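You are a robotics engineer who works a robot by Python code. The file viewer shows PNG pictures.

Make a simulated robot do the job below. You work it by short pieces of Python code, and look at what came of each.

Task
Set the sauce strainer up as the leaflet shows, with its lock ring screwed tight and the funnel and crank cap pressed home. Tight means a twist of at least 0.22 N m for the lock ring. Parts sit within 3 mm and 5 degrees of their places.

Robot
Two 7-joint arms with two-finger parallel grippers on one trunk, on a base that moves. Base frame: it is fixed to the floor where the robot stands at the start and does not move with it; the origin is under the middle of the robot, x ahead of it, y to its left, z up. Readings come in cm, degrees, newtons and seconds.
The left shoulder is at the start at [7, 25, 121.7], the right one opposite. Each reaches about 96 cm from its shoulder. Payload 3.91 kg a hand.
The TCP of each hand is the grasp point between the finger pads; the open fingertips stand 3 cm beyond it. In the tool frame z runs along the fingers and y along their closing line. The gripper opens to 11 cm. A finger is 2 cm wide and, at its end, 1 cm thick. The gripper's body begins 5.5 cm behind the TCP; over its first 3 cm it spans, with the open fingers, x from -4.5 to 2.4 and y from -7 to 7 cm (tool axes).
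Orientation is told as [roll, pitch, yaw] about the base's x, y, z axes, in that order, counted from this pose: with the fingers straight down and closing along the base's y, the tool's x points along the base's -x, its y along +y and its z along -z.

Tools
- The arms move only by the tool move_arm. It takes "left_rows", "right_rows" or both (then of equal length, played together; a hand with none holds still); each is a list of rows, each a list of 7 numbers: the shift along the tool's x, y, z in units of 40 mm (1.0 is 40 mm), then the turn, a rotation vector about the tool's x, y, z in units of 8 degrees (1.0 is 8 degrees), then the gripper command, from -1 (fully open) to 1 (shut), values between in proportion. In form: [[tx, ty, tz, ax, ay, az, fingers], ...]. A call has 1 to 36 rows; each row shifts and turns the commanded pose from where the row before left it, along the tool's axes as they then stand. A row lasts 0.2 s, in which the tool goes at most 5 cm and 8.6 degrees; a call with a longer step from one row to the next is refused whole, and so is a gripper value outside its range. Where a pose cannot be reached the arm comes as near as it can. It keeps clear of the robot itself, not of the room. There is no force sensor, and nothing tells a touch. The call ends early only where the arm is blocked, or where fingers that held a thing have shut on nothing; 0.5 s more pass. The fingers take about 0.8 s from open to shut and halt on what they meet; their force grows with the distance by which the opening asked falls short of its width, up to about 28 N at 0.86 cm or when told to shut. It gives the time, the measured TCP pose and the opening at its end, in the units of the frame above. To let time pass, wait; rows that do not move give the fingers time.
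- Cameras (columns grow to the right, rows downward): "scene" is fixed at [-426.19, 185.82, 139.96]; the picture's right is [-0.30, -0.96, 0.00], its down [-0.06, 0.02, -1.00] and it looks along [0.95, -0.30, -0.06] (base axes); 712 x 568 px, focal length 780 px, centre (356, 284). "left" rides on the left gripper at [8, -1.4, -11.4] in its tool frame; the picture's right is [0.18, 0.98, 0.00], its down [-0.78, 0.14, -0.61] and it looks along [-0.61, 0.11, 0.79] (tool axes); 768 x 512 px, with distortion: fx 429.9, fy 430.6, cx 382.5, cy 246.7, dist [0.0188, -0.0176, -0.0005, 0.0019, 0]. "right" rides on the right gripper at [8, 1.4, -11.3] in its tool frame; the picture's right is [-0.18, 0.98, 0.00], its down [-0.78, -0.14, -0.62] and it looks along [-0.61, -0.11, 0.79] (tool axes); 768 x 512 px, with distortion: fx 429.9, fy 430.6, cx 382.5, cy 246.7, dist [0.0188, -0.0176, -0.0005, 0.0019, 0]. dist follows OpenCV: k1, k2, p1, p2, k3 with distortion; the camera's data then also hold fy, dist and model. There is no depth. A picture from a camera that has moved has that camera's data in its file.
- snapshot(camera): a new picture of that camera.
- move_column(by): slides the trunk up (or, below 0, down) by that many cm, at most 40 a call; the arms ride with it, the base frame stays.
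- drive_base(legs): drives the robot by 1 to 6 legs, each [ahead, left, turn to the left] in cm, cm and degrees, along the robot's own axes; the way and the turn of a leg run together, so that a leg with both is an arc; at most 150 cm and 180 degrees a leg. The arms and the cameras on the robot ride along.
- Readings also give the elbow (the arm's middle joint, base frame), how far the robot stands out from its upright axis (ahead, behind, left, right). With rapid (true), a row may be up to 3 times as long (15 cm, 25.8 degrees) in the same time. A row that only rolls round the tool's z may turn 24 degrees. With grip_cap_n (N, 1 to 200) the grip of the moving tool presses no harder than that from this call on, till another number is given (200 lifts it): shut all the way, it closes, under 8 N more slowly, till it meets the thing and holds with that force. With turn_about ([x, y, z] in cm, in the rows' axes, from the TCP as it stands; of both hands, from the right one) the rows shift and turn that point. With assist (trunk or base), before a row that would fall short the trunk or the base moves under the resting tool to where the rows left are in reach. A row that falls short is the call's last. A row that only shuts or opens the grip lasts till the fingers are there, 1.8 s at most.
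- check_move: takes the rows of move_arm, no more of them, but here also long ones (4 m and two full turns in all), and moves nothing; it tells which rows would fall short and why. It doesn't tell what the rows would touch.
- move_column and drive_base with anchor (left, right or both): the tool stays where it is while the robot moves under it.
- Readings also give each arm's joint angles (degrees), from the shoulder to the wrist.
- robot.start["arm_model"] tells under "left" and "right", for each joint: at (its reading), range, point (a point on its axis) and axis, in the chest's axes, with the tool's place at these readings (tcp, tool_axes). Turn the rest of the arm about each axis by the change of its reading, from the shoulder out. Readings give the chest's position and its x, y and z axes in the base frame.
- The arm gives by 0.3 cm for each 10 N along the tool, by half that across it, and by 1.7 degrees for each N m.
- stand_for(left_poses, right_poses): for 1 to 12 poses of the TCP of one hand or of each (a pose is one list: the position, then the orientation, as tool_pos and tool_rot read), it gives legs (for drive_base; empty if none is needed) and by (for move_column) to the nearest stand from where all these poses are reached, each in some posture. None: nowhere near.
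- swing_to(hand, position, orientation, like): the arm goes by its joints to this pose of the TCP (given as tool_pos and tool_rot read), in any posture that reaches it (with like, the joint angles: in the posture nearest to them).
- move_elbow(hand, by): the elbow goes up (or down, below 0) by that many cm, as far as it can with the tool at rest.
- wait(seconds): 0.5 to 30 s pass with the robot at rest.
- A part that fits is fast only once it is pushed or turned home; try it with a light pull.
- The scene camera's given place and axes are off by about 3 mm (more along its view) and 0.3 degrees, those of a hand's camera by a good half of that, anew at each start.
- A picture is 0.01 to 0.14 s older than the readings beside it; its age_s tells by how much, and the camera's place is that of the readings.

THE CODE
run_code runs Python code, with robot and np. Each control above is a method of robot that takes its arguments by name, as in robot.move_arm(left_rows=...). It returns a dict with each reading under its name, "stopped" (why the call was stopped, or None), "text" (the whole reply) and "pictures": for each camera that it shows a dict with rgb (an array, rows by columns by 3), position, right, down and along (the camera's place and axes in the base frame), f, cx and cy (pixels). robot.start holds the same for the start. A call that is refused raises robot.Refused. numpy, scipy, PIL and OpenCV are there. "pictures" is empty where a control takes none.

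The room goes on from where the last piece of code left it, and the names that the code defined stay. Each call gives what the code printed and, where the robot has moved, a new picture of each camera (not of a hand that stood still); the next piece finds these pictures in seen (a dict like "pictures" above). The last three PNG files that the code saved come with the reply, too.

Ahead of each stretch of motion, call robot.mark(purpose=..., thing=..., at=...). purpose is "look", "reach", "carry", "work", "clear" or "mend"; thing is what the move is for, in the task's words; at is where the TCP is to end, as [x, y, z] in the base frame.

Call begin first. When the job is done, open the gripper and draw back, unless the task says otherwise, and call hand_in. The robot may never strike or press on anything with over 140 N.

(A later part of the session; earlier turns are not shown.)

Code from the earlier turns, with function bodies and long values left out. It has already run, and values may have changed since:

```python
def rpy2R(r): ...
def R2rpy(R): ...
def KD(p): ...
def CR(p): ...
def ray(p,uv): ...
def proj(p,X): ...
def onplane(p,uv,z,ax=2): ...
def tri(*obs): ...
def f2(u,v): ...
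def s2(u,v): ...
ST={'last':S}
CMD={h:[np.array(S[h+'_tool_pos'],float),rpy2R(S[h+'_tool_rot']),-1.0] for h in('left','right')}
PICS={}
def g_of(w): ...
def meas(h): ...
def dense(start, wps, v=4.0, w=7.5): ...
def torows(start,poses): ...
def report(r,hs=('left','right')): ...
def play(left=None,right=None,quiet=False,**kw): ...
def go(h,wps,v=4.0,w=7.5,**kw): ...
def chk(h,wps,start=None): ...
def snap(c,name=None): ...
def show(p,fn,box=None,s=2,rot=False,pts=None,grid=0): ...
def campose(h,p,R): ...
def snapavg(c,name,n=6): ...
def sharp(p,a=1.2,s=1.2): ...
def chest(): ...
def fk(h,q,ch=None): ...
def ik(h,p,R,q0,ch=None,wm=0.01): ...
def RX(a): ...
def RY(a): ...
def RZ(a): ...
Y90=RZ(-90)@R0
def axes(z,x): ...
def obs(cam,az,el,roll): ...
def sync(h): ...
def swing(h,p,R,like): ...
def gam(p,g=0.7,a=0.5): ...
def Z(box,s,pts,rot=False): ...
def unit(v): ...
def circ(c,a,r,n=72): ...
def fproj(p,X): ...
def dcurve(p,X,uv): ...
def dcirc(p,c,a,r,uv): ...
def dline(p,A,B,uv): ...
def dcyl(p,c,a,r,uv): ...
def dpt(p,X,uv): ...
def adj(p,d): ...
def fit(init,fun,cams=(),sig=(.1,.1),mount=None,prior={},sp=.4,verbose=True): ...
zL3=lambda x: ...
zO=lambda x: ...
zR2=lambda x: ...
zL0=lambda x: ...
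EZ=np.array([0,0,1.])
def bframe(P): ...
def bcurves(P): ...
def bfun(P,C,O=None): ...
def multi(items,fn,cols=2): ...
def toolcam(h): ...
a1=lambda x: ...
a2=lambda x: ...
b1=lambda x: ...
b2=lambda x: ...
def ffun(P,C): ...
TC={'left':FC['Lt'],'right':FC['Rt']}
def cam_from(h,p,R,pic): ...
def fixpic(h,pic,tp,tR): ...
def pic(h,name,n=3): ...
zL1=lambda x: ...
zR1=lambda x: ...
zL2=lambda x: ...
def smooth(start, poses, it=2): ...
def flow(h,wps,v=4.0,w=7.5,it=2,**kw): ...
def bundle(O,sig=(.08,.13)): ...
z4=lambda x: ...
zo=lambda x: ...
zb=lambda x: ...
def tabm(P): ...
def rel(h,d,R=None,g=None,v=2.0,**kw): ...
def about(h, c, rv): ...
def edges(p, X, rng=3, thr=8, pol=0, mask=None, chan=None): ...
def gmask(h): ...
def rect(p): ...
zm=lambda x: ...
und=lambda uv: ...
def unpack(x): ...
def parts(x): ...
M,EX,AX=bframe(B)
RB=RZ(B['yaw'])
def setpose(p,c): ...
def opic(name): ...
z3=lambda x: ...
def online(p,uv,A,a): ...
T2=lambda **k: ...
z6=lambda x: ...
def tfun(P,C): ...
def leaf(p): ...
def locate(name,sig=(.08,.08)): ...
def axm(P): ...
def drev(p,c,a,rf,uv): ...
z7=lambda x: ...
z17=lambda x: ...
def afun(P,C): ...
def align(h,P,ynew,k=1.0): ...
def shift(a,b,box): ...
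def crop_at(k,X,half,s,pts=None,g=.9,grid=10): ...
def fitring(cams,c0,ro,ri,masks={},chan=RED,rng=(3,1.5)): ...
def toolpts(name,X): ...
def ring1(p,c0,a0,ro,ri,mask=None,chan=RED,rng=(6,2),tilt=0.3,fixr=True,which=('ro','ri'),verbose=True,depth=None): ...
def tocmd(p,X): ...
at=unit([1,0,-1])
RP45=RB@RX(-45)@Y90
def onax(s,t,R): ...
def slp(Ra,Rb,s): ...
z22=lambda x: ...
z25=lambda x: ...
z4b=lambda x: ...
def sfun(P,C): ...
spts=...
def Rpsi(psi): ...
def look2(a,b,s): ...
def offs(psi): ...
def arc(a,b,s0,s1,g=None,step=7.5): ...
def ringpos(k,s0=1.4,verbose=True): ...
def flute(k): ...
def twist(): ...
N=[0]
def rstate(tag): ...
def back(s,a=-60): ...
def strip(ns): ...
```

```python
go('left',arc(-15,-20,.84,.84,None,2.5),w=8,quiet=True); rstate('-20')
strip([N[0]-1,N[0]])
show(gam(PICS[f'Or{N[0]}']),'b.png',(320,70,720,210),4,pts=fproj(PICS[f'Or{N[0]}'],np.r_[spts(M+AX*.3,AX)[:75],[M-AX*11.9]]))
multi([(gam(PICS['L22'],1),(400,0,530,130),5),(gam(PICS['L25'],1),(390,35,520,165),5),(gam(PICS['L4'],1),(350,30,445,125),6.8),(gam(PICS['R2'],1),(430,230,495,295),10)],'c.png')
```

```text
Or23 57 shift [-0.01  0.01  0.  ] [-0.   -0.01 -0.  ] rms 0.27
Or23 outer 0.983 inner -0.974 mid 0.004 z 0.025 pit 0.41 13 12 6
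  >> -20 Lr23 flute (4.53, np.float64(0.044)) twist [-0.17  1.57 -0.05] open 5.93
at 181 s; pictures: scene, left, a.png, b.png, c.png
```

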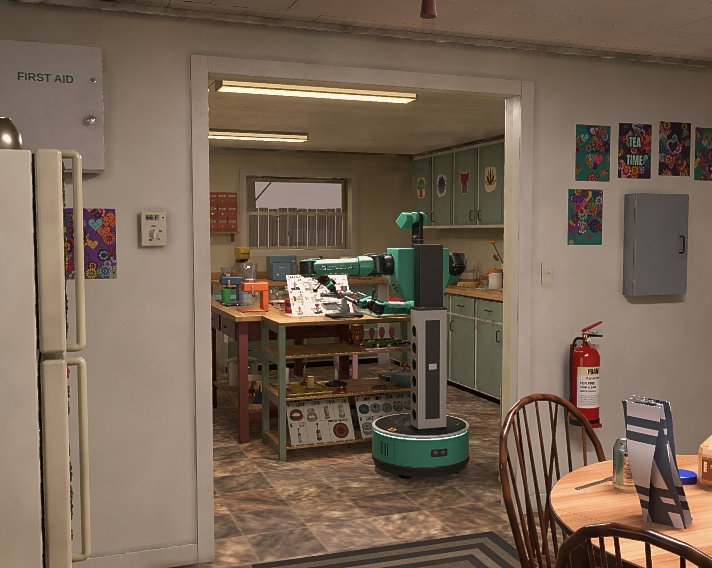

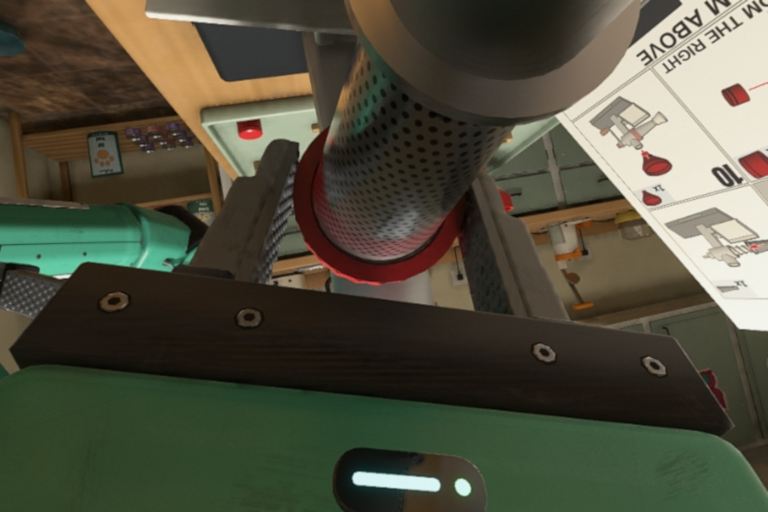

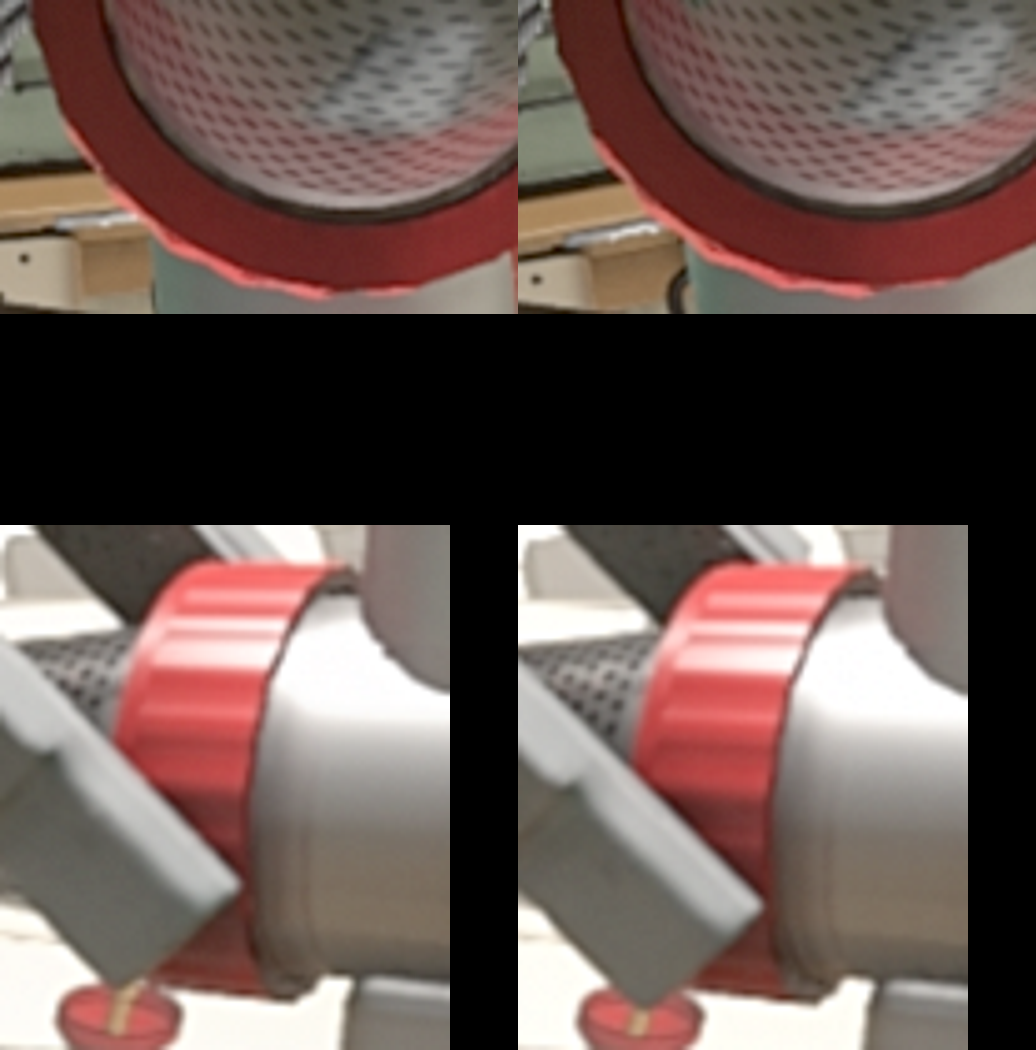

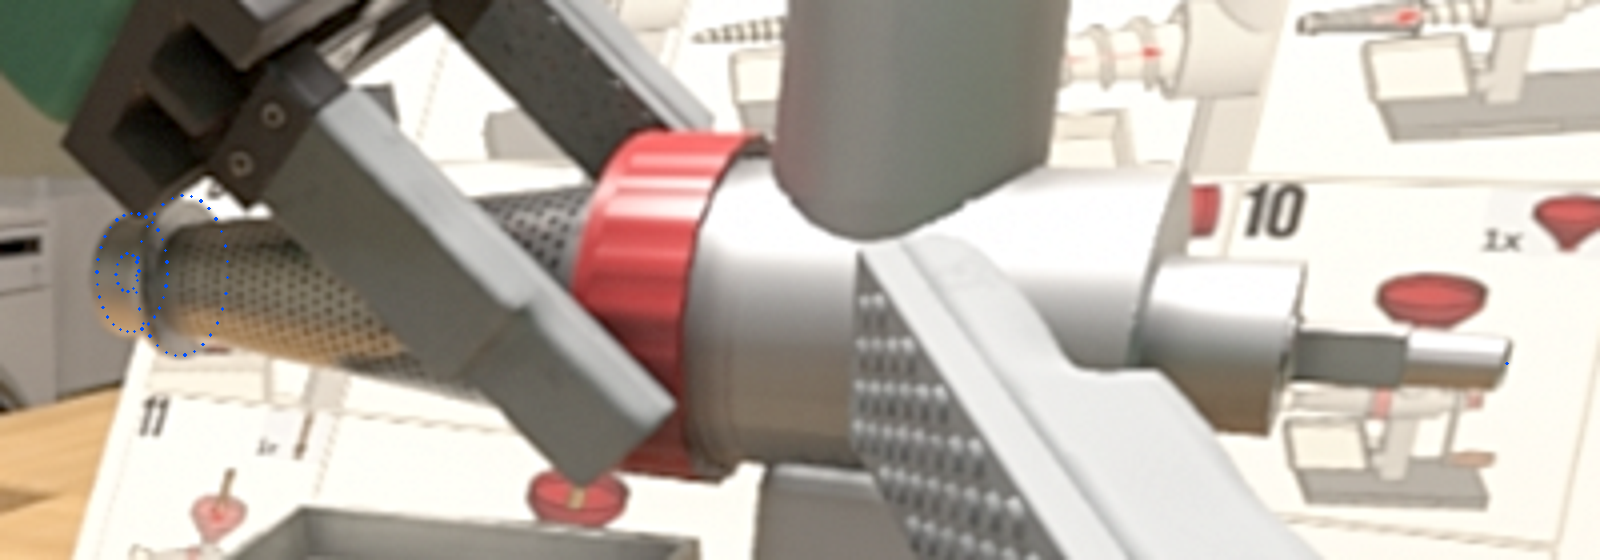

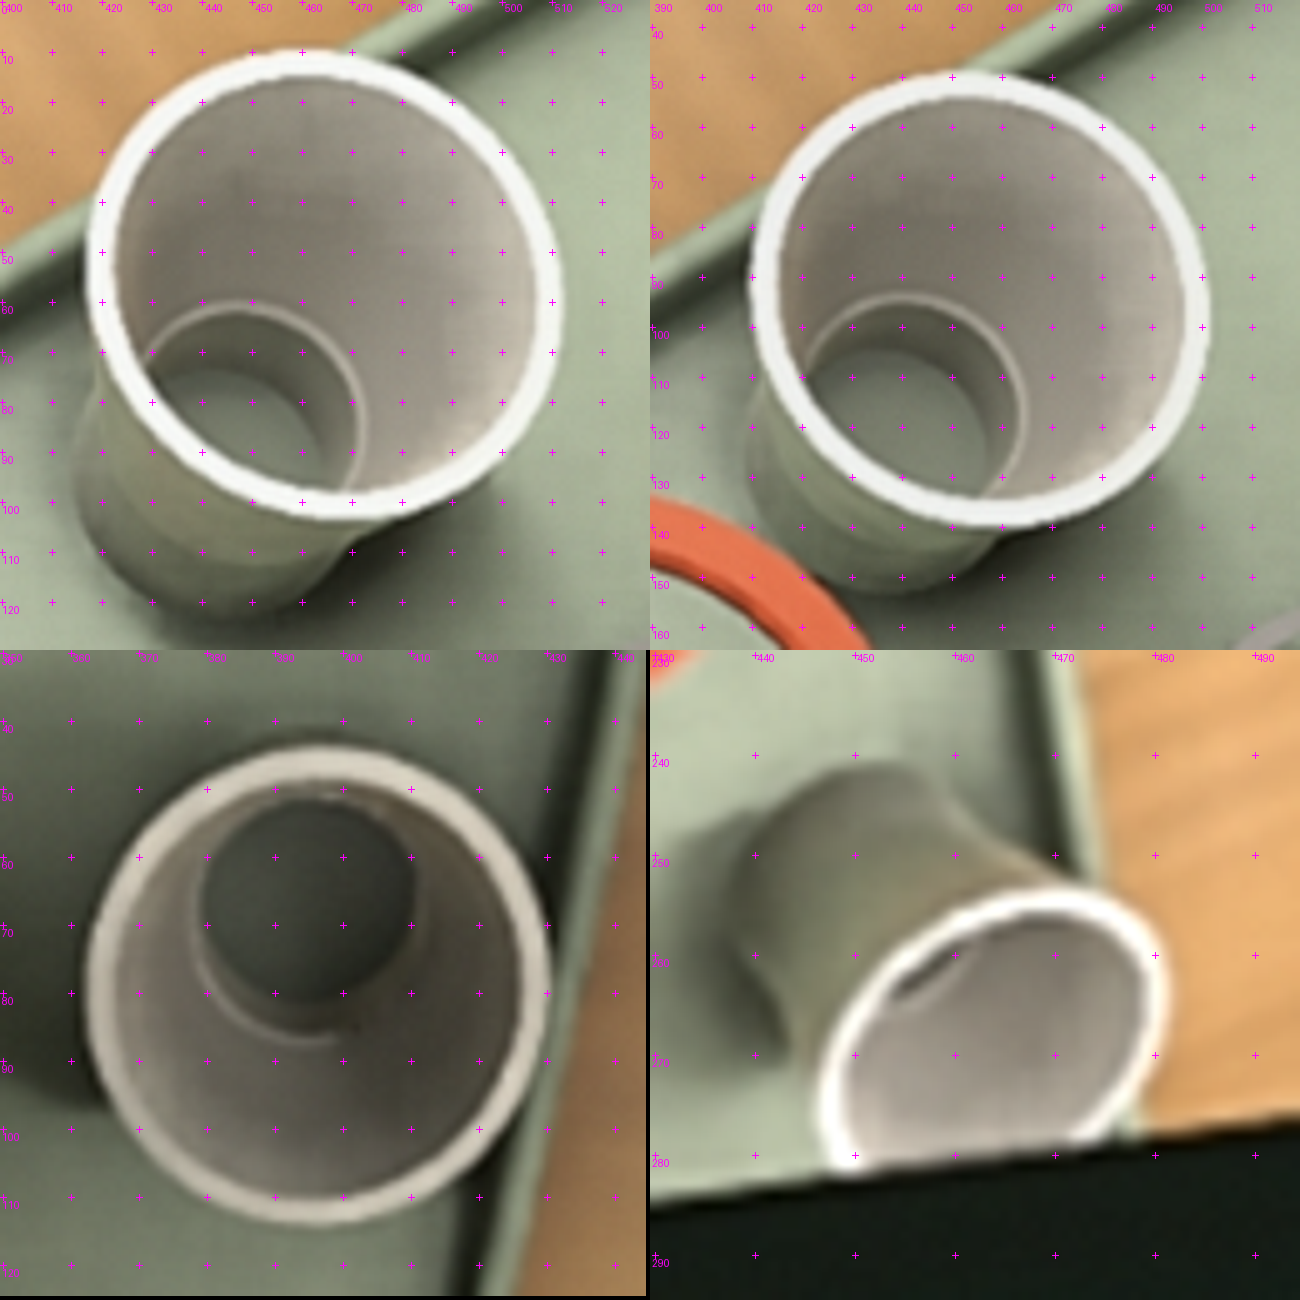

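```python
za=lambda x:Z((400,0),5,x); zb_=lambda x:Z((390-130,35),5,x); zc=lambda x:Z((350,30-650/6.8),6.8,x); zd=lambda x:Z((430-65,230-65),10,x)
def wfun(P,C):
    c=lambda h:np.array([P['x'],P['y'],h]); A,Bq,D,F=C['L22'],C['L25'],C['L4'],C['R2']
    return [dcirc(A,c(P['top']),EZ,P['r'],za([(310,47),(150,112),(85,260),(150,432),(360,520),(510,455),(564,305),(490,125)])),
     dcirc(Bq,c(P['top']),EZ,P['r'],zb_([(965,69),(810,130),(751,275),(820,450),(1000,528),(1160,462),(1211,315),(1140,143)])),
     dcirc(D,c(P['top']),EZ,P['r'],zc([(318,744),(150,817),(85,985),(155,1160),(315,1224),(490,1150),(552,985),(485,815)])),
     dcirc(F,c(P['top']),EZ,P['r'],zd([(1055,888),(900,950),(817,1100),(1170,995),(1140,1095)])),
     dcirc(A,c(86.6),EZ,P['rs'],za([(72,470),(95,555),(160,607),(240,618),(310,585)])),dcirc(F,c(86.6),EZ,P['rs'],zd([(880,760),(790,795),(735,880)])),
     dcirc(D,c(86.6),EZ,P['ri'],zc([(300,1001),(230,975),(385,960)])),dcirc(A,c(P['zs']),EZ,P['ri'],za([(235,311),(320,345),(357,420),(170,340)]))]
WP,_=fit(dict(x=65,y=26.5,top=91,r=2.2,rs=1.6,ri=1.3,zs=88.1),wfun,['L22','L25','L4','R2'],sig=(.08,.08))
wt=np.array([0,0,2.0]); Rg=RZ(-35)@RX(45)@Y90; wtop=np.array([WP['x'],WP['y'],WP['top']]); pg=wtop-Rg@wt; pre=pg+EZ*4.5-Rg[:,2]*1.5
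R_=CMD['left'][1]
wps=[(CMD['left'][0]+RB@RY(-20)@np.array([0,1.2,4.5]),None,None,2.5),((52,54,112.5),slp(R_,Rg,.15),None),((55,39,114),slp(R_,Rg,.55),None),((62,26,104),slp(R_,Rg,.92),None),(pre,Rg,None)]
r=chk('left',wps+[(pg,None,None)])
if 'every row is in reach' in r and abs(WP['top']-91)<1:
    robot.mark(purpose='clear',thing='lock ring',at=wps[0][0].tolist())
    go('left',[(None,None,g_of(7.8))]); print(twist()); pic('left','L44')
    robot.mark(purpose='reach',thing='waste spout',at=pg.tolist())
    r=flow('left',wps); print(r['left_elbow'])
    p=pic('left','L45'); opic('O28'); locate('O28'); ringpos('O28')
    c,a,E=ring1(p,wtop,EZ,WP['r'],WP['r']-.27,depth=.05,chan=(.33,.33,.33),rng=(3.5,2)); print(c,tocmd(p,c))
    multi([(gam(p),(290,120,450,280),5,E,0),(gam(PICS['O28']),(330,80,520,200),4.2,fproj(PICS['O28'],spts(M+AX*.3,AX)[:75]),0)],'a.png')
```

```text
x=64.36±0.06; y=26.36±0.05; top=90.79±0.05; r=2.42±0.01; rs=1.68±0.03; ri=1.29±0.03; zs=87.96±0.06
rms [0.35, 0.33, 0.36, 0.3, 0.35, 0.17, 0.55, 0.43]
[[ 0.04  0.09 -0.01 -0.03  0.03  0.01]
 [-0.05 -0.02 -0.03  0.02 -0.   -0.01]
 [ 0.02  0.    0.04  0.01  0.03  0.02]
 [ 0.02  0.01 -0.   -0.    0.01 -0.  ]]
every row is in reach
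t 181.7 stopped None
left [ 52.28  52.74 102.06] [  25.9  -42.  -104.1] open 7.83 err [ 0.02 -0.12 -0.31] [-0.1   1.05 -0.05] q [77.7, 84.0, -86.3, 110.3, 125.7, -50.1, -84.8]
[-0.03  1.06 -0.05]
t 185.4 stopped None
left [63.02 24.24 97.59] [  -0.8   44.5 -125.5] open 7.83 err [ 0.08 -0.09 -0.18] [-0.08  0.75  0.06] q [95.5, 11.4, -111.9, 92.3, 64.0, -101.9, -43.6]
[46.77, 46.73, 124.29]
O28 75 shift [-0.02 -0.02  0.01] [ 0.02 -0.    0.01] rms 0.36
O28 outer 0.950 inner -0.961 mid -0.005 z 0.012 pit 0.26 18 19 6
x=64.41±0.00; y=26.45±0.00; z=90.63±0.02; ro=2.42±0.00; ri=2.15±0.00; t1=0.02±0.08; t2=-0.03±0.08
rms [0.18, 0.15, 0.16, 4.79]
[64.41 26.45 90.63] [64.41 26.53 90.84]
at 185 s; pictures: scene, left, a.png
```

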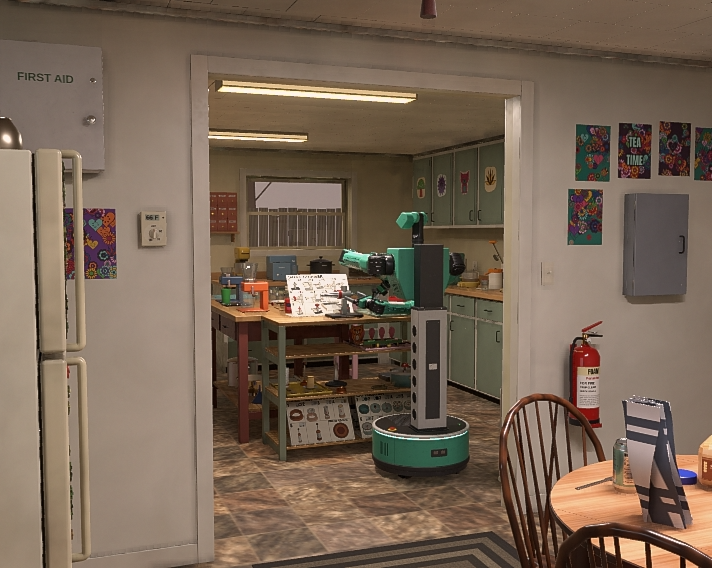

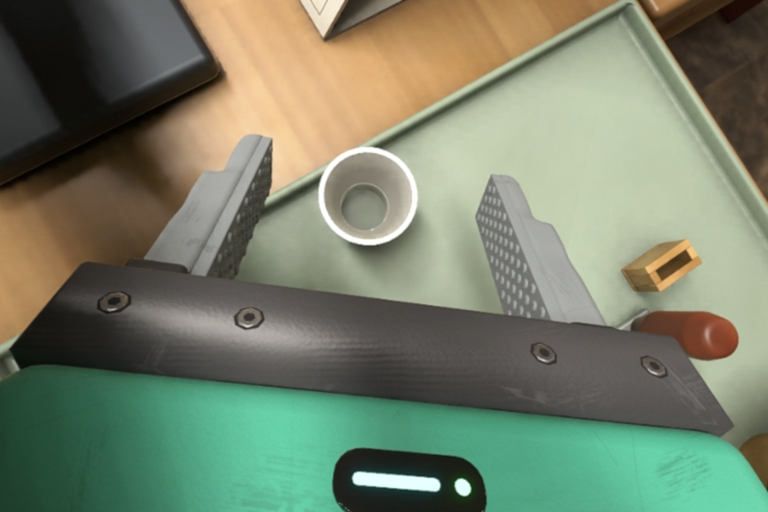

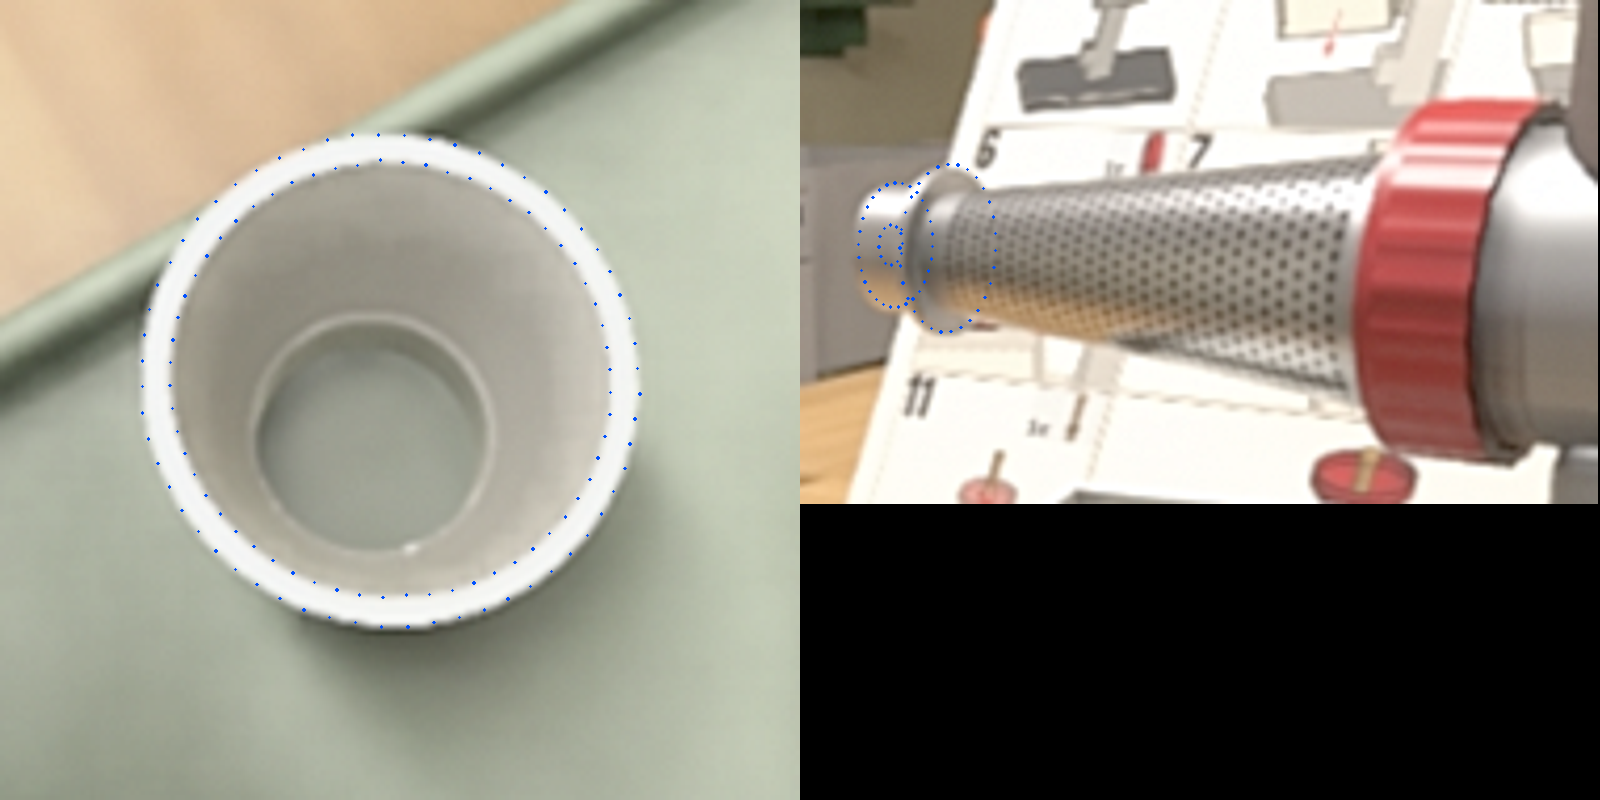

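```python
p=PICS['L45']; CMD['left'][0]=p['tp'].copy(); CMD['left'][1]=p['tR'].copy()
pg=np.array([64.41,26.45,90.68])-Rg@wt
go('left',[(pg+EZ*2,None,g_of(6.4),2.5),(pg,None,None,1.2)],quiet=True)
go('left',[(None,None,1)],grip_cap_n=20)
pic('left','L46')
robot.mark(purpose='carry',thing='waste spout',at=onax(15.3,wt,RP45).tolist())
go('left',[(pg+EZ*2,None,None,1),(pg+EZ*7,None,None,2.5)])
p=pic('left','L47')
def wpts(top,a): return np.r_[circ(top,a,2.42,36),circ(top-a*2.75,a,1.3,24),circ(top-a*4.15,a,1.3,24)]
multi([(gam(PICS[k]),(290,100,470,280),4.2,fproj(TC['left'],wpts(wt,at)),0) for k in('L46','L47')],'a.png')
```

```text
t 187.6 stopped None
left [63.57 25.19 91.95] [  -1.    44.3 -125.6] open 4.69 err [-0.03 -0.1  -0.14] [-0.06  0.28 -0.01] q [90.7, 11.4, -114.4, 89.5, 60.0, -98.4, -42.8]
t 188.9 stopped None
left [63.75 25.19 98.98] [  -1.1   44.2 -125.6] open 4.65 err [ 0.15 -0.1  -0.11] [-0.1   0.4   0.06] q [96.1, 13.0, -110.9, 92.3, 64.0, -102.1, -45.6]
at 189 s; pictures: scene, left, a.png
```

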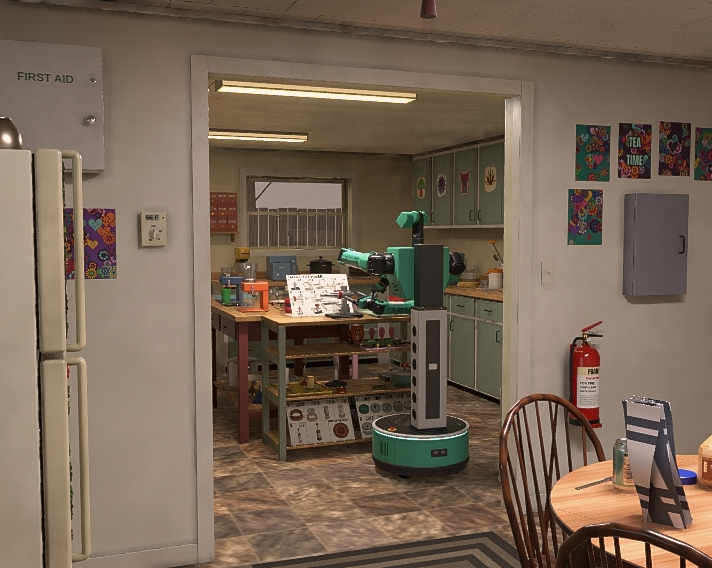

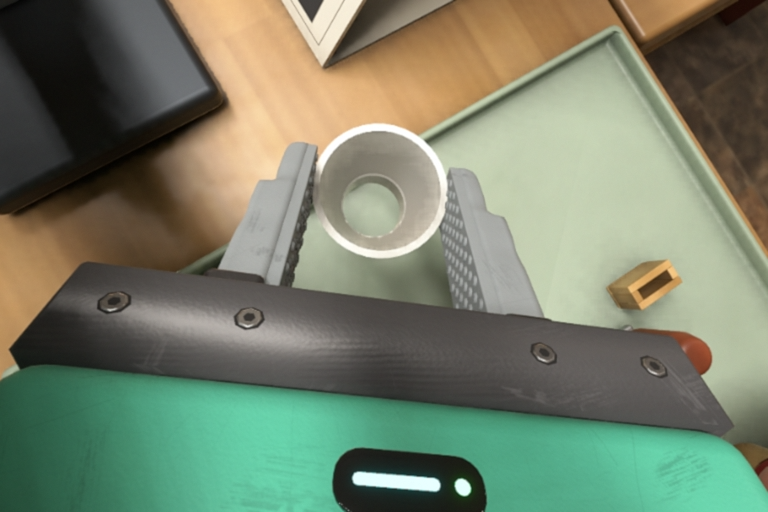

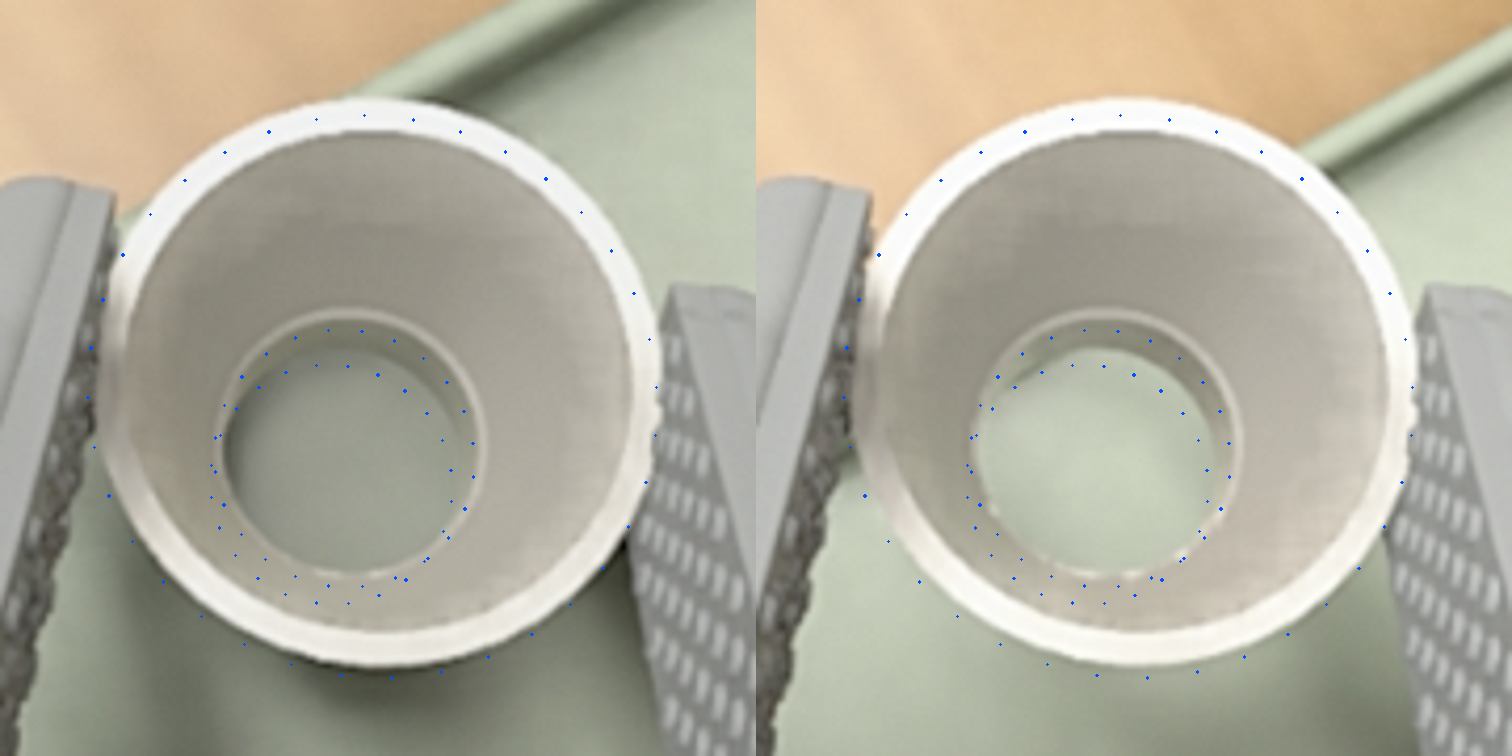

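```python
wt2=wt+np.array([.1,.04,.09]); R_=CMD['left'][1]
wps=[((59,28,110),slp(R_,RP45,.25),None),((53,41,116),slp(R_,RP45,.55),None),((52,61,113.5),slp(R_,RP45,.9),None),(onax(19.5,wt2,RP45)+EZ*7,RP45,None),(onax(19.3,wt2,RP45)+EZ*.15,None,None,2),(onax(17.6,wt2,RP45)+EZ*.15,None,None,.9)]
r=flow('left',wps,v=3.6,w=7,it=1)
pic('left','L48');opic('O29');locate('L48');locate('O29')
pts=np.r_[wpts(M+AX*17.6,AX),circ(M+AX*12.6,AX,.42,16)]
multi([(gam(PICS['L48'],.7),(290,100,470,280),4.5,fproj(PICS['L48'],pts),10),(gam(PICS['O29']),(290,90,380,180),9,fproj(PICS['O29'],np.r_[circ(M+AX*17.6,AX,2.42,30),circ(M+AX*13.45,AX,1.66,30),circ(M+AX*12.45,AX,1.24,24)]),10)],'a.png')
```

```text
t 194.2 stopped None
left [ 51.54  69.59 102.39] [  0.  -44.9 -86.2] open 4.65 err [-0.01 -0.2  -0.31] [ 0.1   0.01 -0.14] q [75.4, 83.2, -81.2, 82.5, 134.0, -83.6, -92.1]
L48 88 shift [-0.05 -0.08  0.02] [-0.03  0.04  0.02] rms 0.17
O29 76 shift [ 0.   -0.02 -0.02] [ 0.01  0.   -0.  ] rms 0.5
at 194 s; pictures: scene, left, a.png
```

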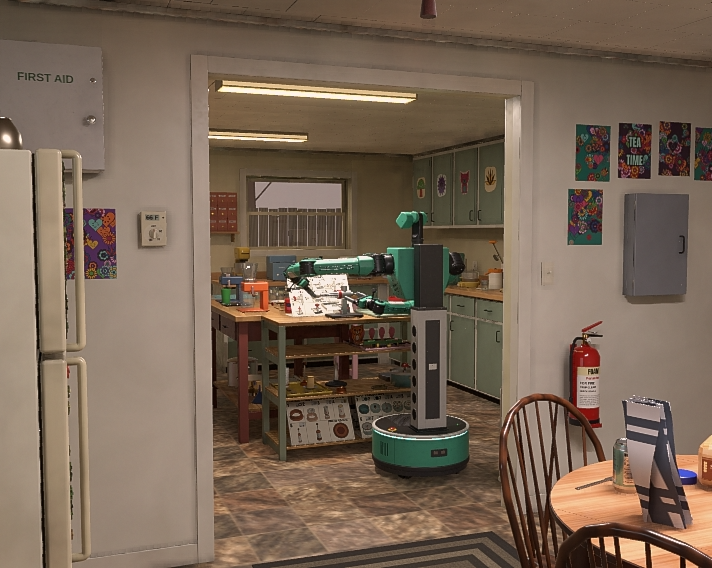

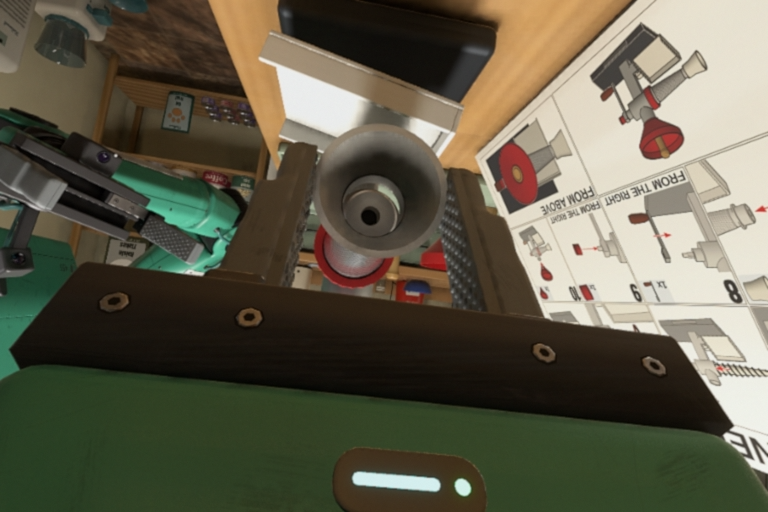

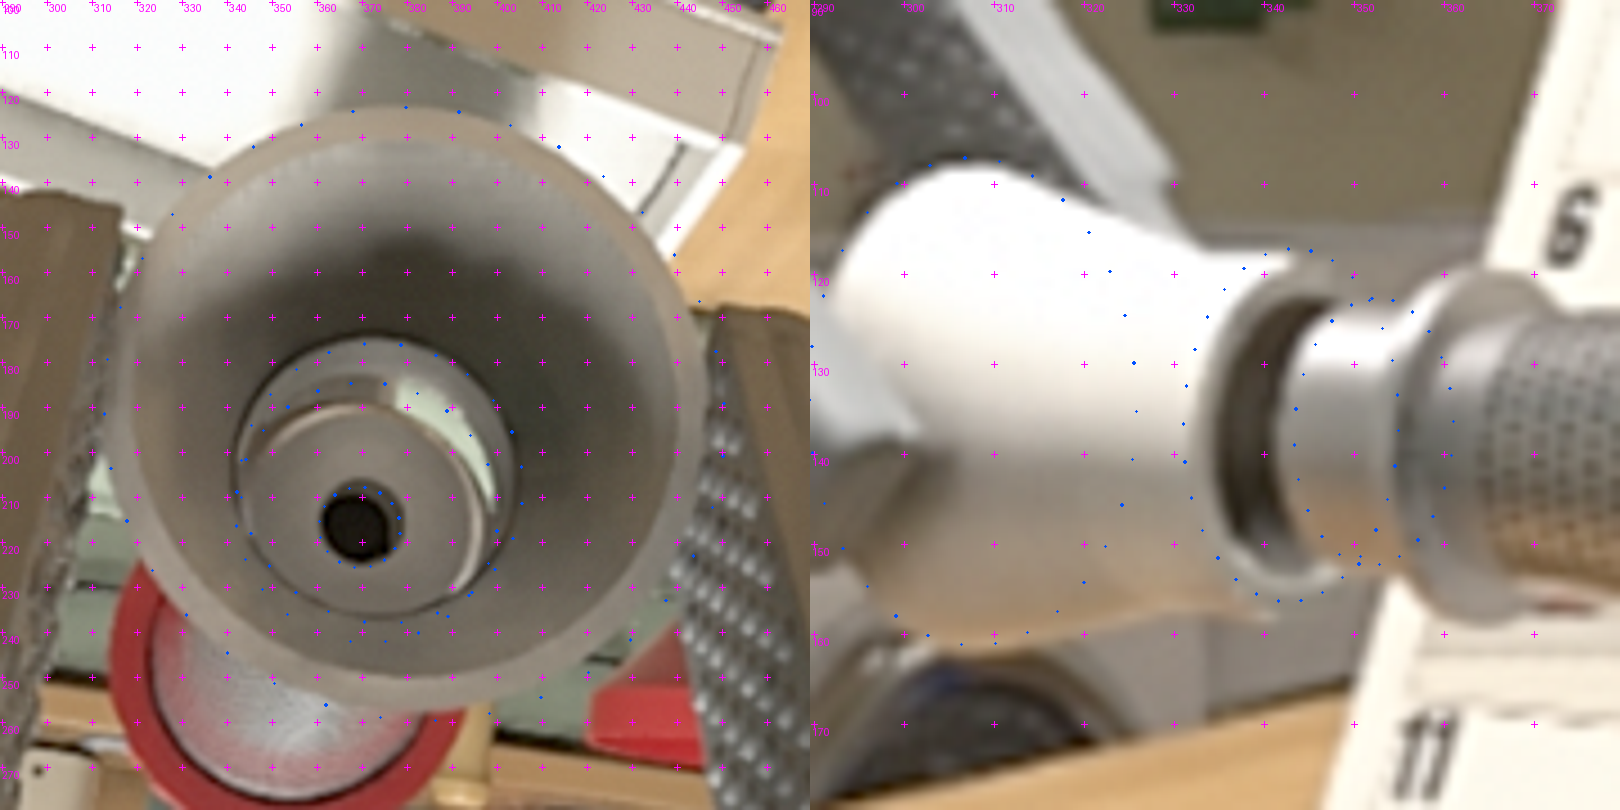

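```python
rel('left',(0,-2.05,0),v=.4)
pic('left','L49');opic('O30');locate('L49');locate('O30')
multi([(gam(PICS['L49'],.7),(290,100,470,280),4.5,fproj(TC['left'],wpts(wt2,at)),0),(gam(PICS['O30']),(300,90,390,180),9,None,10)],'a.png')
```

```text
t 195.8 stopped None
left [ 51.74  67.65 102.5 ] [ -0.2 -44.8 -86. ] open 4.65 err [ 0.05 -0.09 -0.2 ] [ 0.19  0.16 -0.08] q [75.2, 83.0, -80.8, 85.2, 133.6, -81.8, -89.7]
L49 82 shift [-0.03  0.04  0.05] [-0.02  0.1   0.02] rms 0.24
O30 76 shift [ 0.01 -0.   -0.02] [-0.   -0.01 -0.01] rms 0.48
at 196 s; pictures: scene, left, a.png
```

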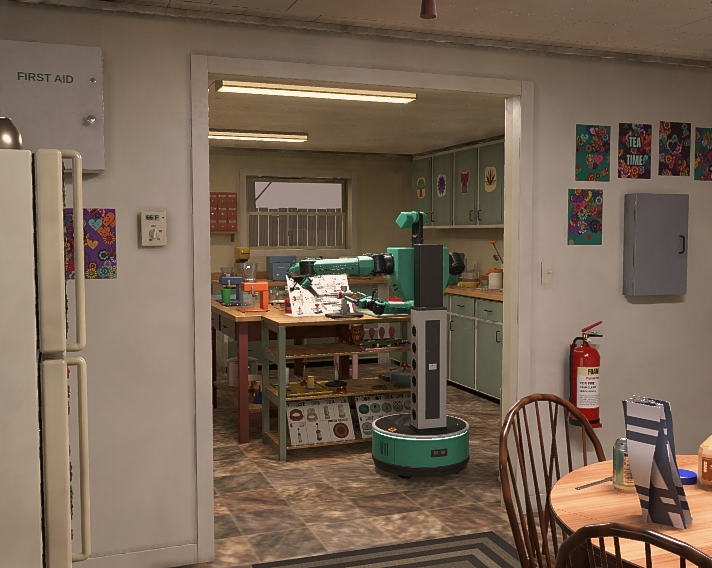

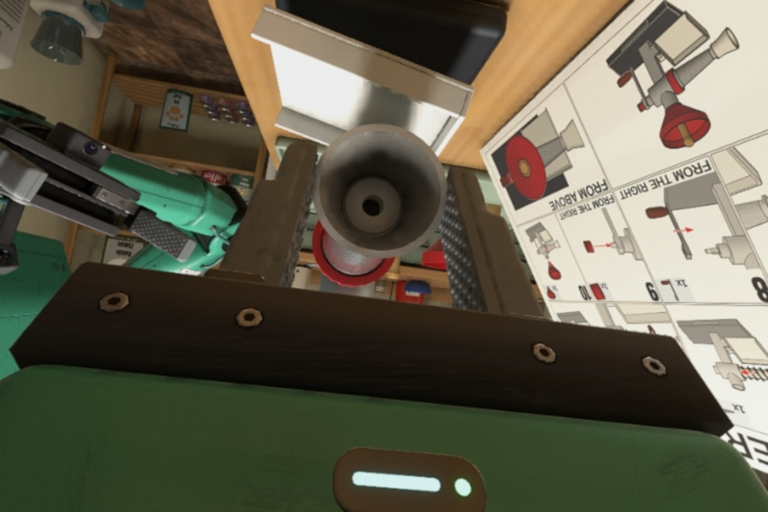

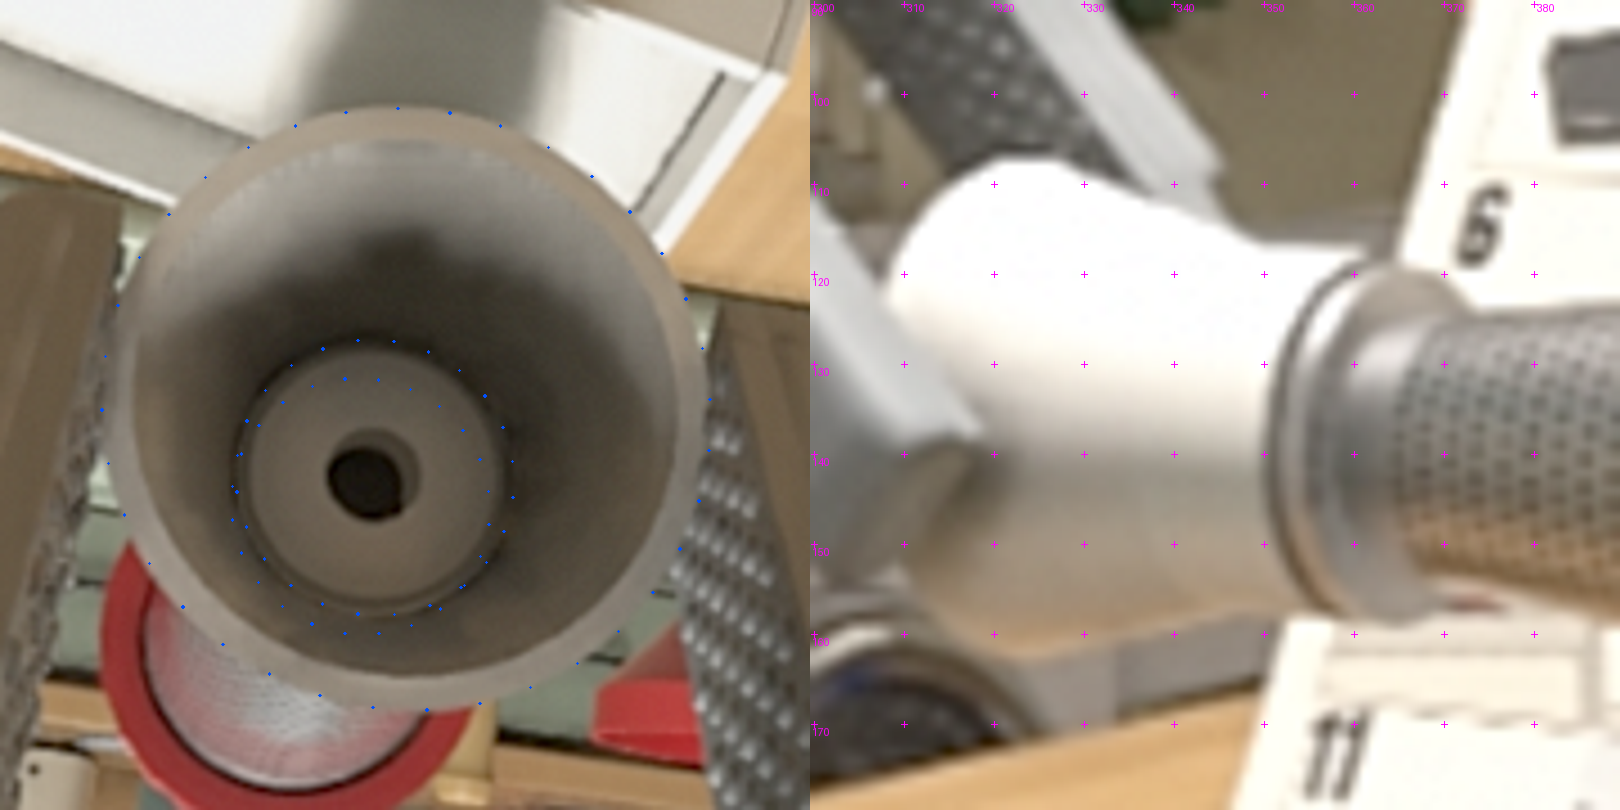

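```python
robot.mark(purpose='work',thing='waste spout',at=(CMD['left'][0]-AX*.5).tolist())
rel('left',(0,-.5,-.05),v=.25)
pic('left','L50');opic('O31');locate('L50');locate('O31')
multi([(gam(PICS['L50'],.7),(290,100,470,280),4.5,fproj(TC['left'],wpts(wt2,at)),0),(gam(PICS['O31']),(300,90,390,180),9,None,10)],'a.png')
```

```text
t 196.6 stopped None
left [ 51.76  67.41 102.5 ] [ -0.2 -44.8 -86.4] open 4.67 err [ 0.03  0.17 -0.15] [ 0.19  0.15 -0.48] q [75.1, 83.0, -80.7, 85.6, 133.5, -81.6, -89.6]
L50 80 shift [-0.07 -0.04 -0.07] [-0.06  0.12 -0.03] rms 0.17
O31 75 shift [ 0.02  0.03 -0.02] [-0.02 -0.03 -0.01] rms 0.17
at 197 s; pictures: scene, a.png
```

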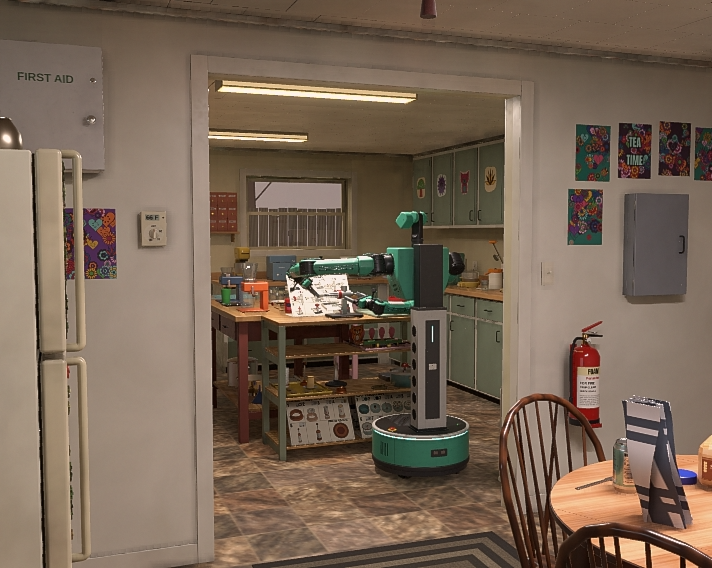

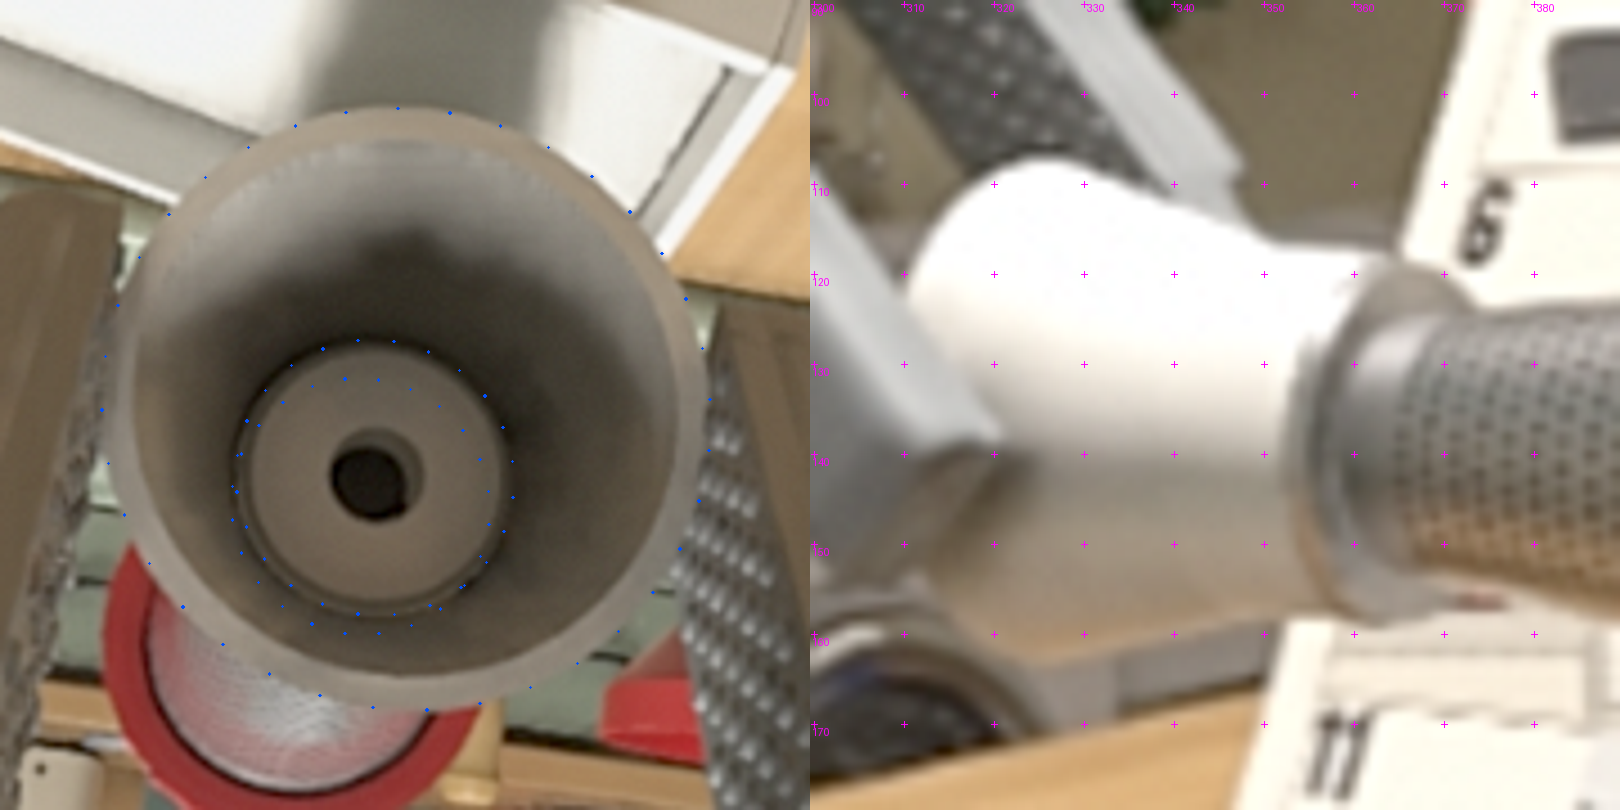

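```python
robot.mark(purpose='clear',thing='waste spout',at=(CMD['left'][0]+AX*.15).tolist())
go('left',[(CMD['left'][0]+AX*.15,None,None),(None,None,g_of(5.6)),(None,None,g_of(7.5))])
pic('left','L51');opic('O32');locate('L51');locate('O32')
multi([(gam(PICS['L51'],.7),(290,100,470,280),4.5,fproj(PICS['L51'],wpts(M+AX*15.25,AX)),0),(gam(PICS['O32']),(300,90,390,180),9,fproj(PICS['O32'],np.r_[circ(M+AX*15.25,AX,2.42,30),circ(M+AX*11.1,AX,1.66,30)]),10)],'a.png')
hub=np.array([66.1,12.05,87.7])
multi([(gam(PICS['L35'],1),(470,30,760,200),5)],'b.png',1)
multi([crop_at('L4',hub,30,8),crop_at('L13',hub,40,6),crop_at('L23',hub,60,4),crop_at('R1',hub,20,12),crop_at('L16',hub,40,6),crop_at('L35',hub,40,6)],'c.png',3)
```

```text
t 197.9 stopped None
left [ 51.74  67.3  102.51] [ -0.5 -45.1 -85.8] open 7.47 err [ 0.02 -0.09 -0.14] [-0.12  0.35 -0.09] q [74.9, 83.0, -80.7, 85.7, 133.8, -81.5, -89.4]
L51 63 shift [-0.03 -0.09  0.01] [-0.01  0.05  0.01] rms 0.68
O32 76 shift [ 0.01 -0.01 -0.02] [ 0.01 -0.   -0.  ] rms 0.5
L4 (173, 19, 233, 79)
L13 (616, 111, 696, 191)
L23 (661, 262, 781, 382)
R1 (400, 151, 440, 191)
L16 (571, 144, 651, 224)
L35 (472, 125, 552, 205)
at 198 s; pictures: scene, left, a.png, b.png, c.png
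```

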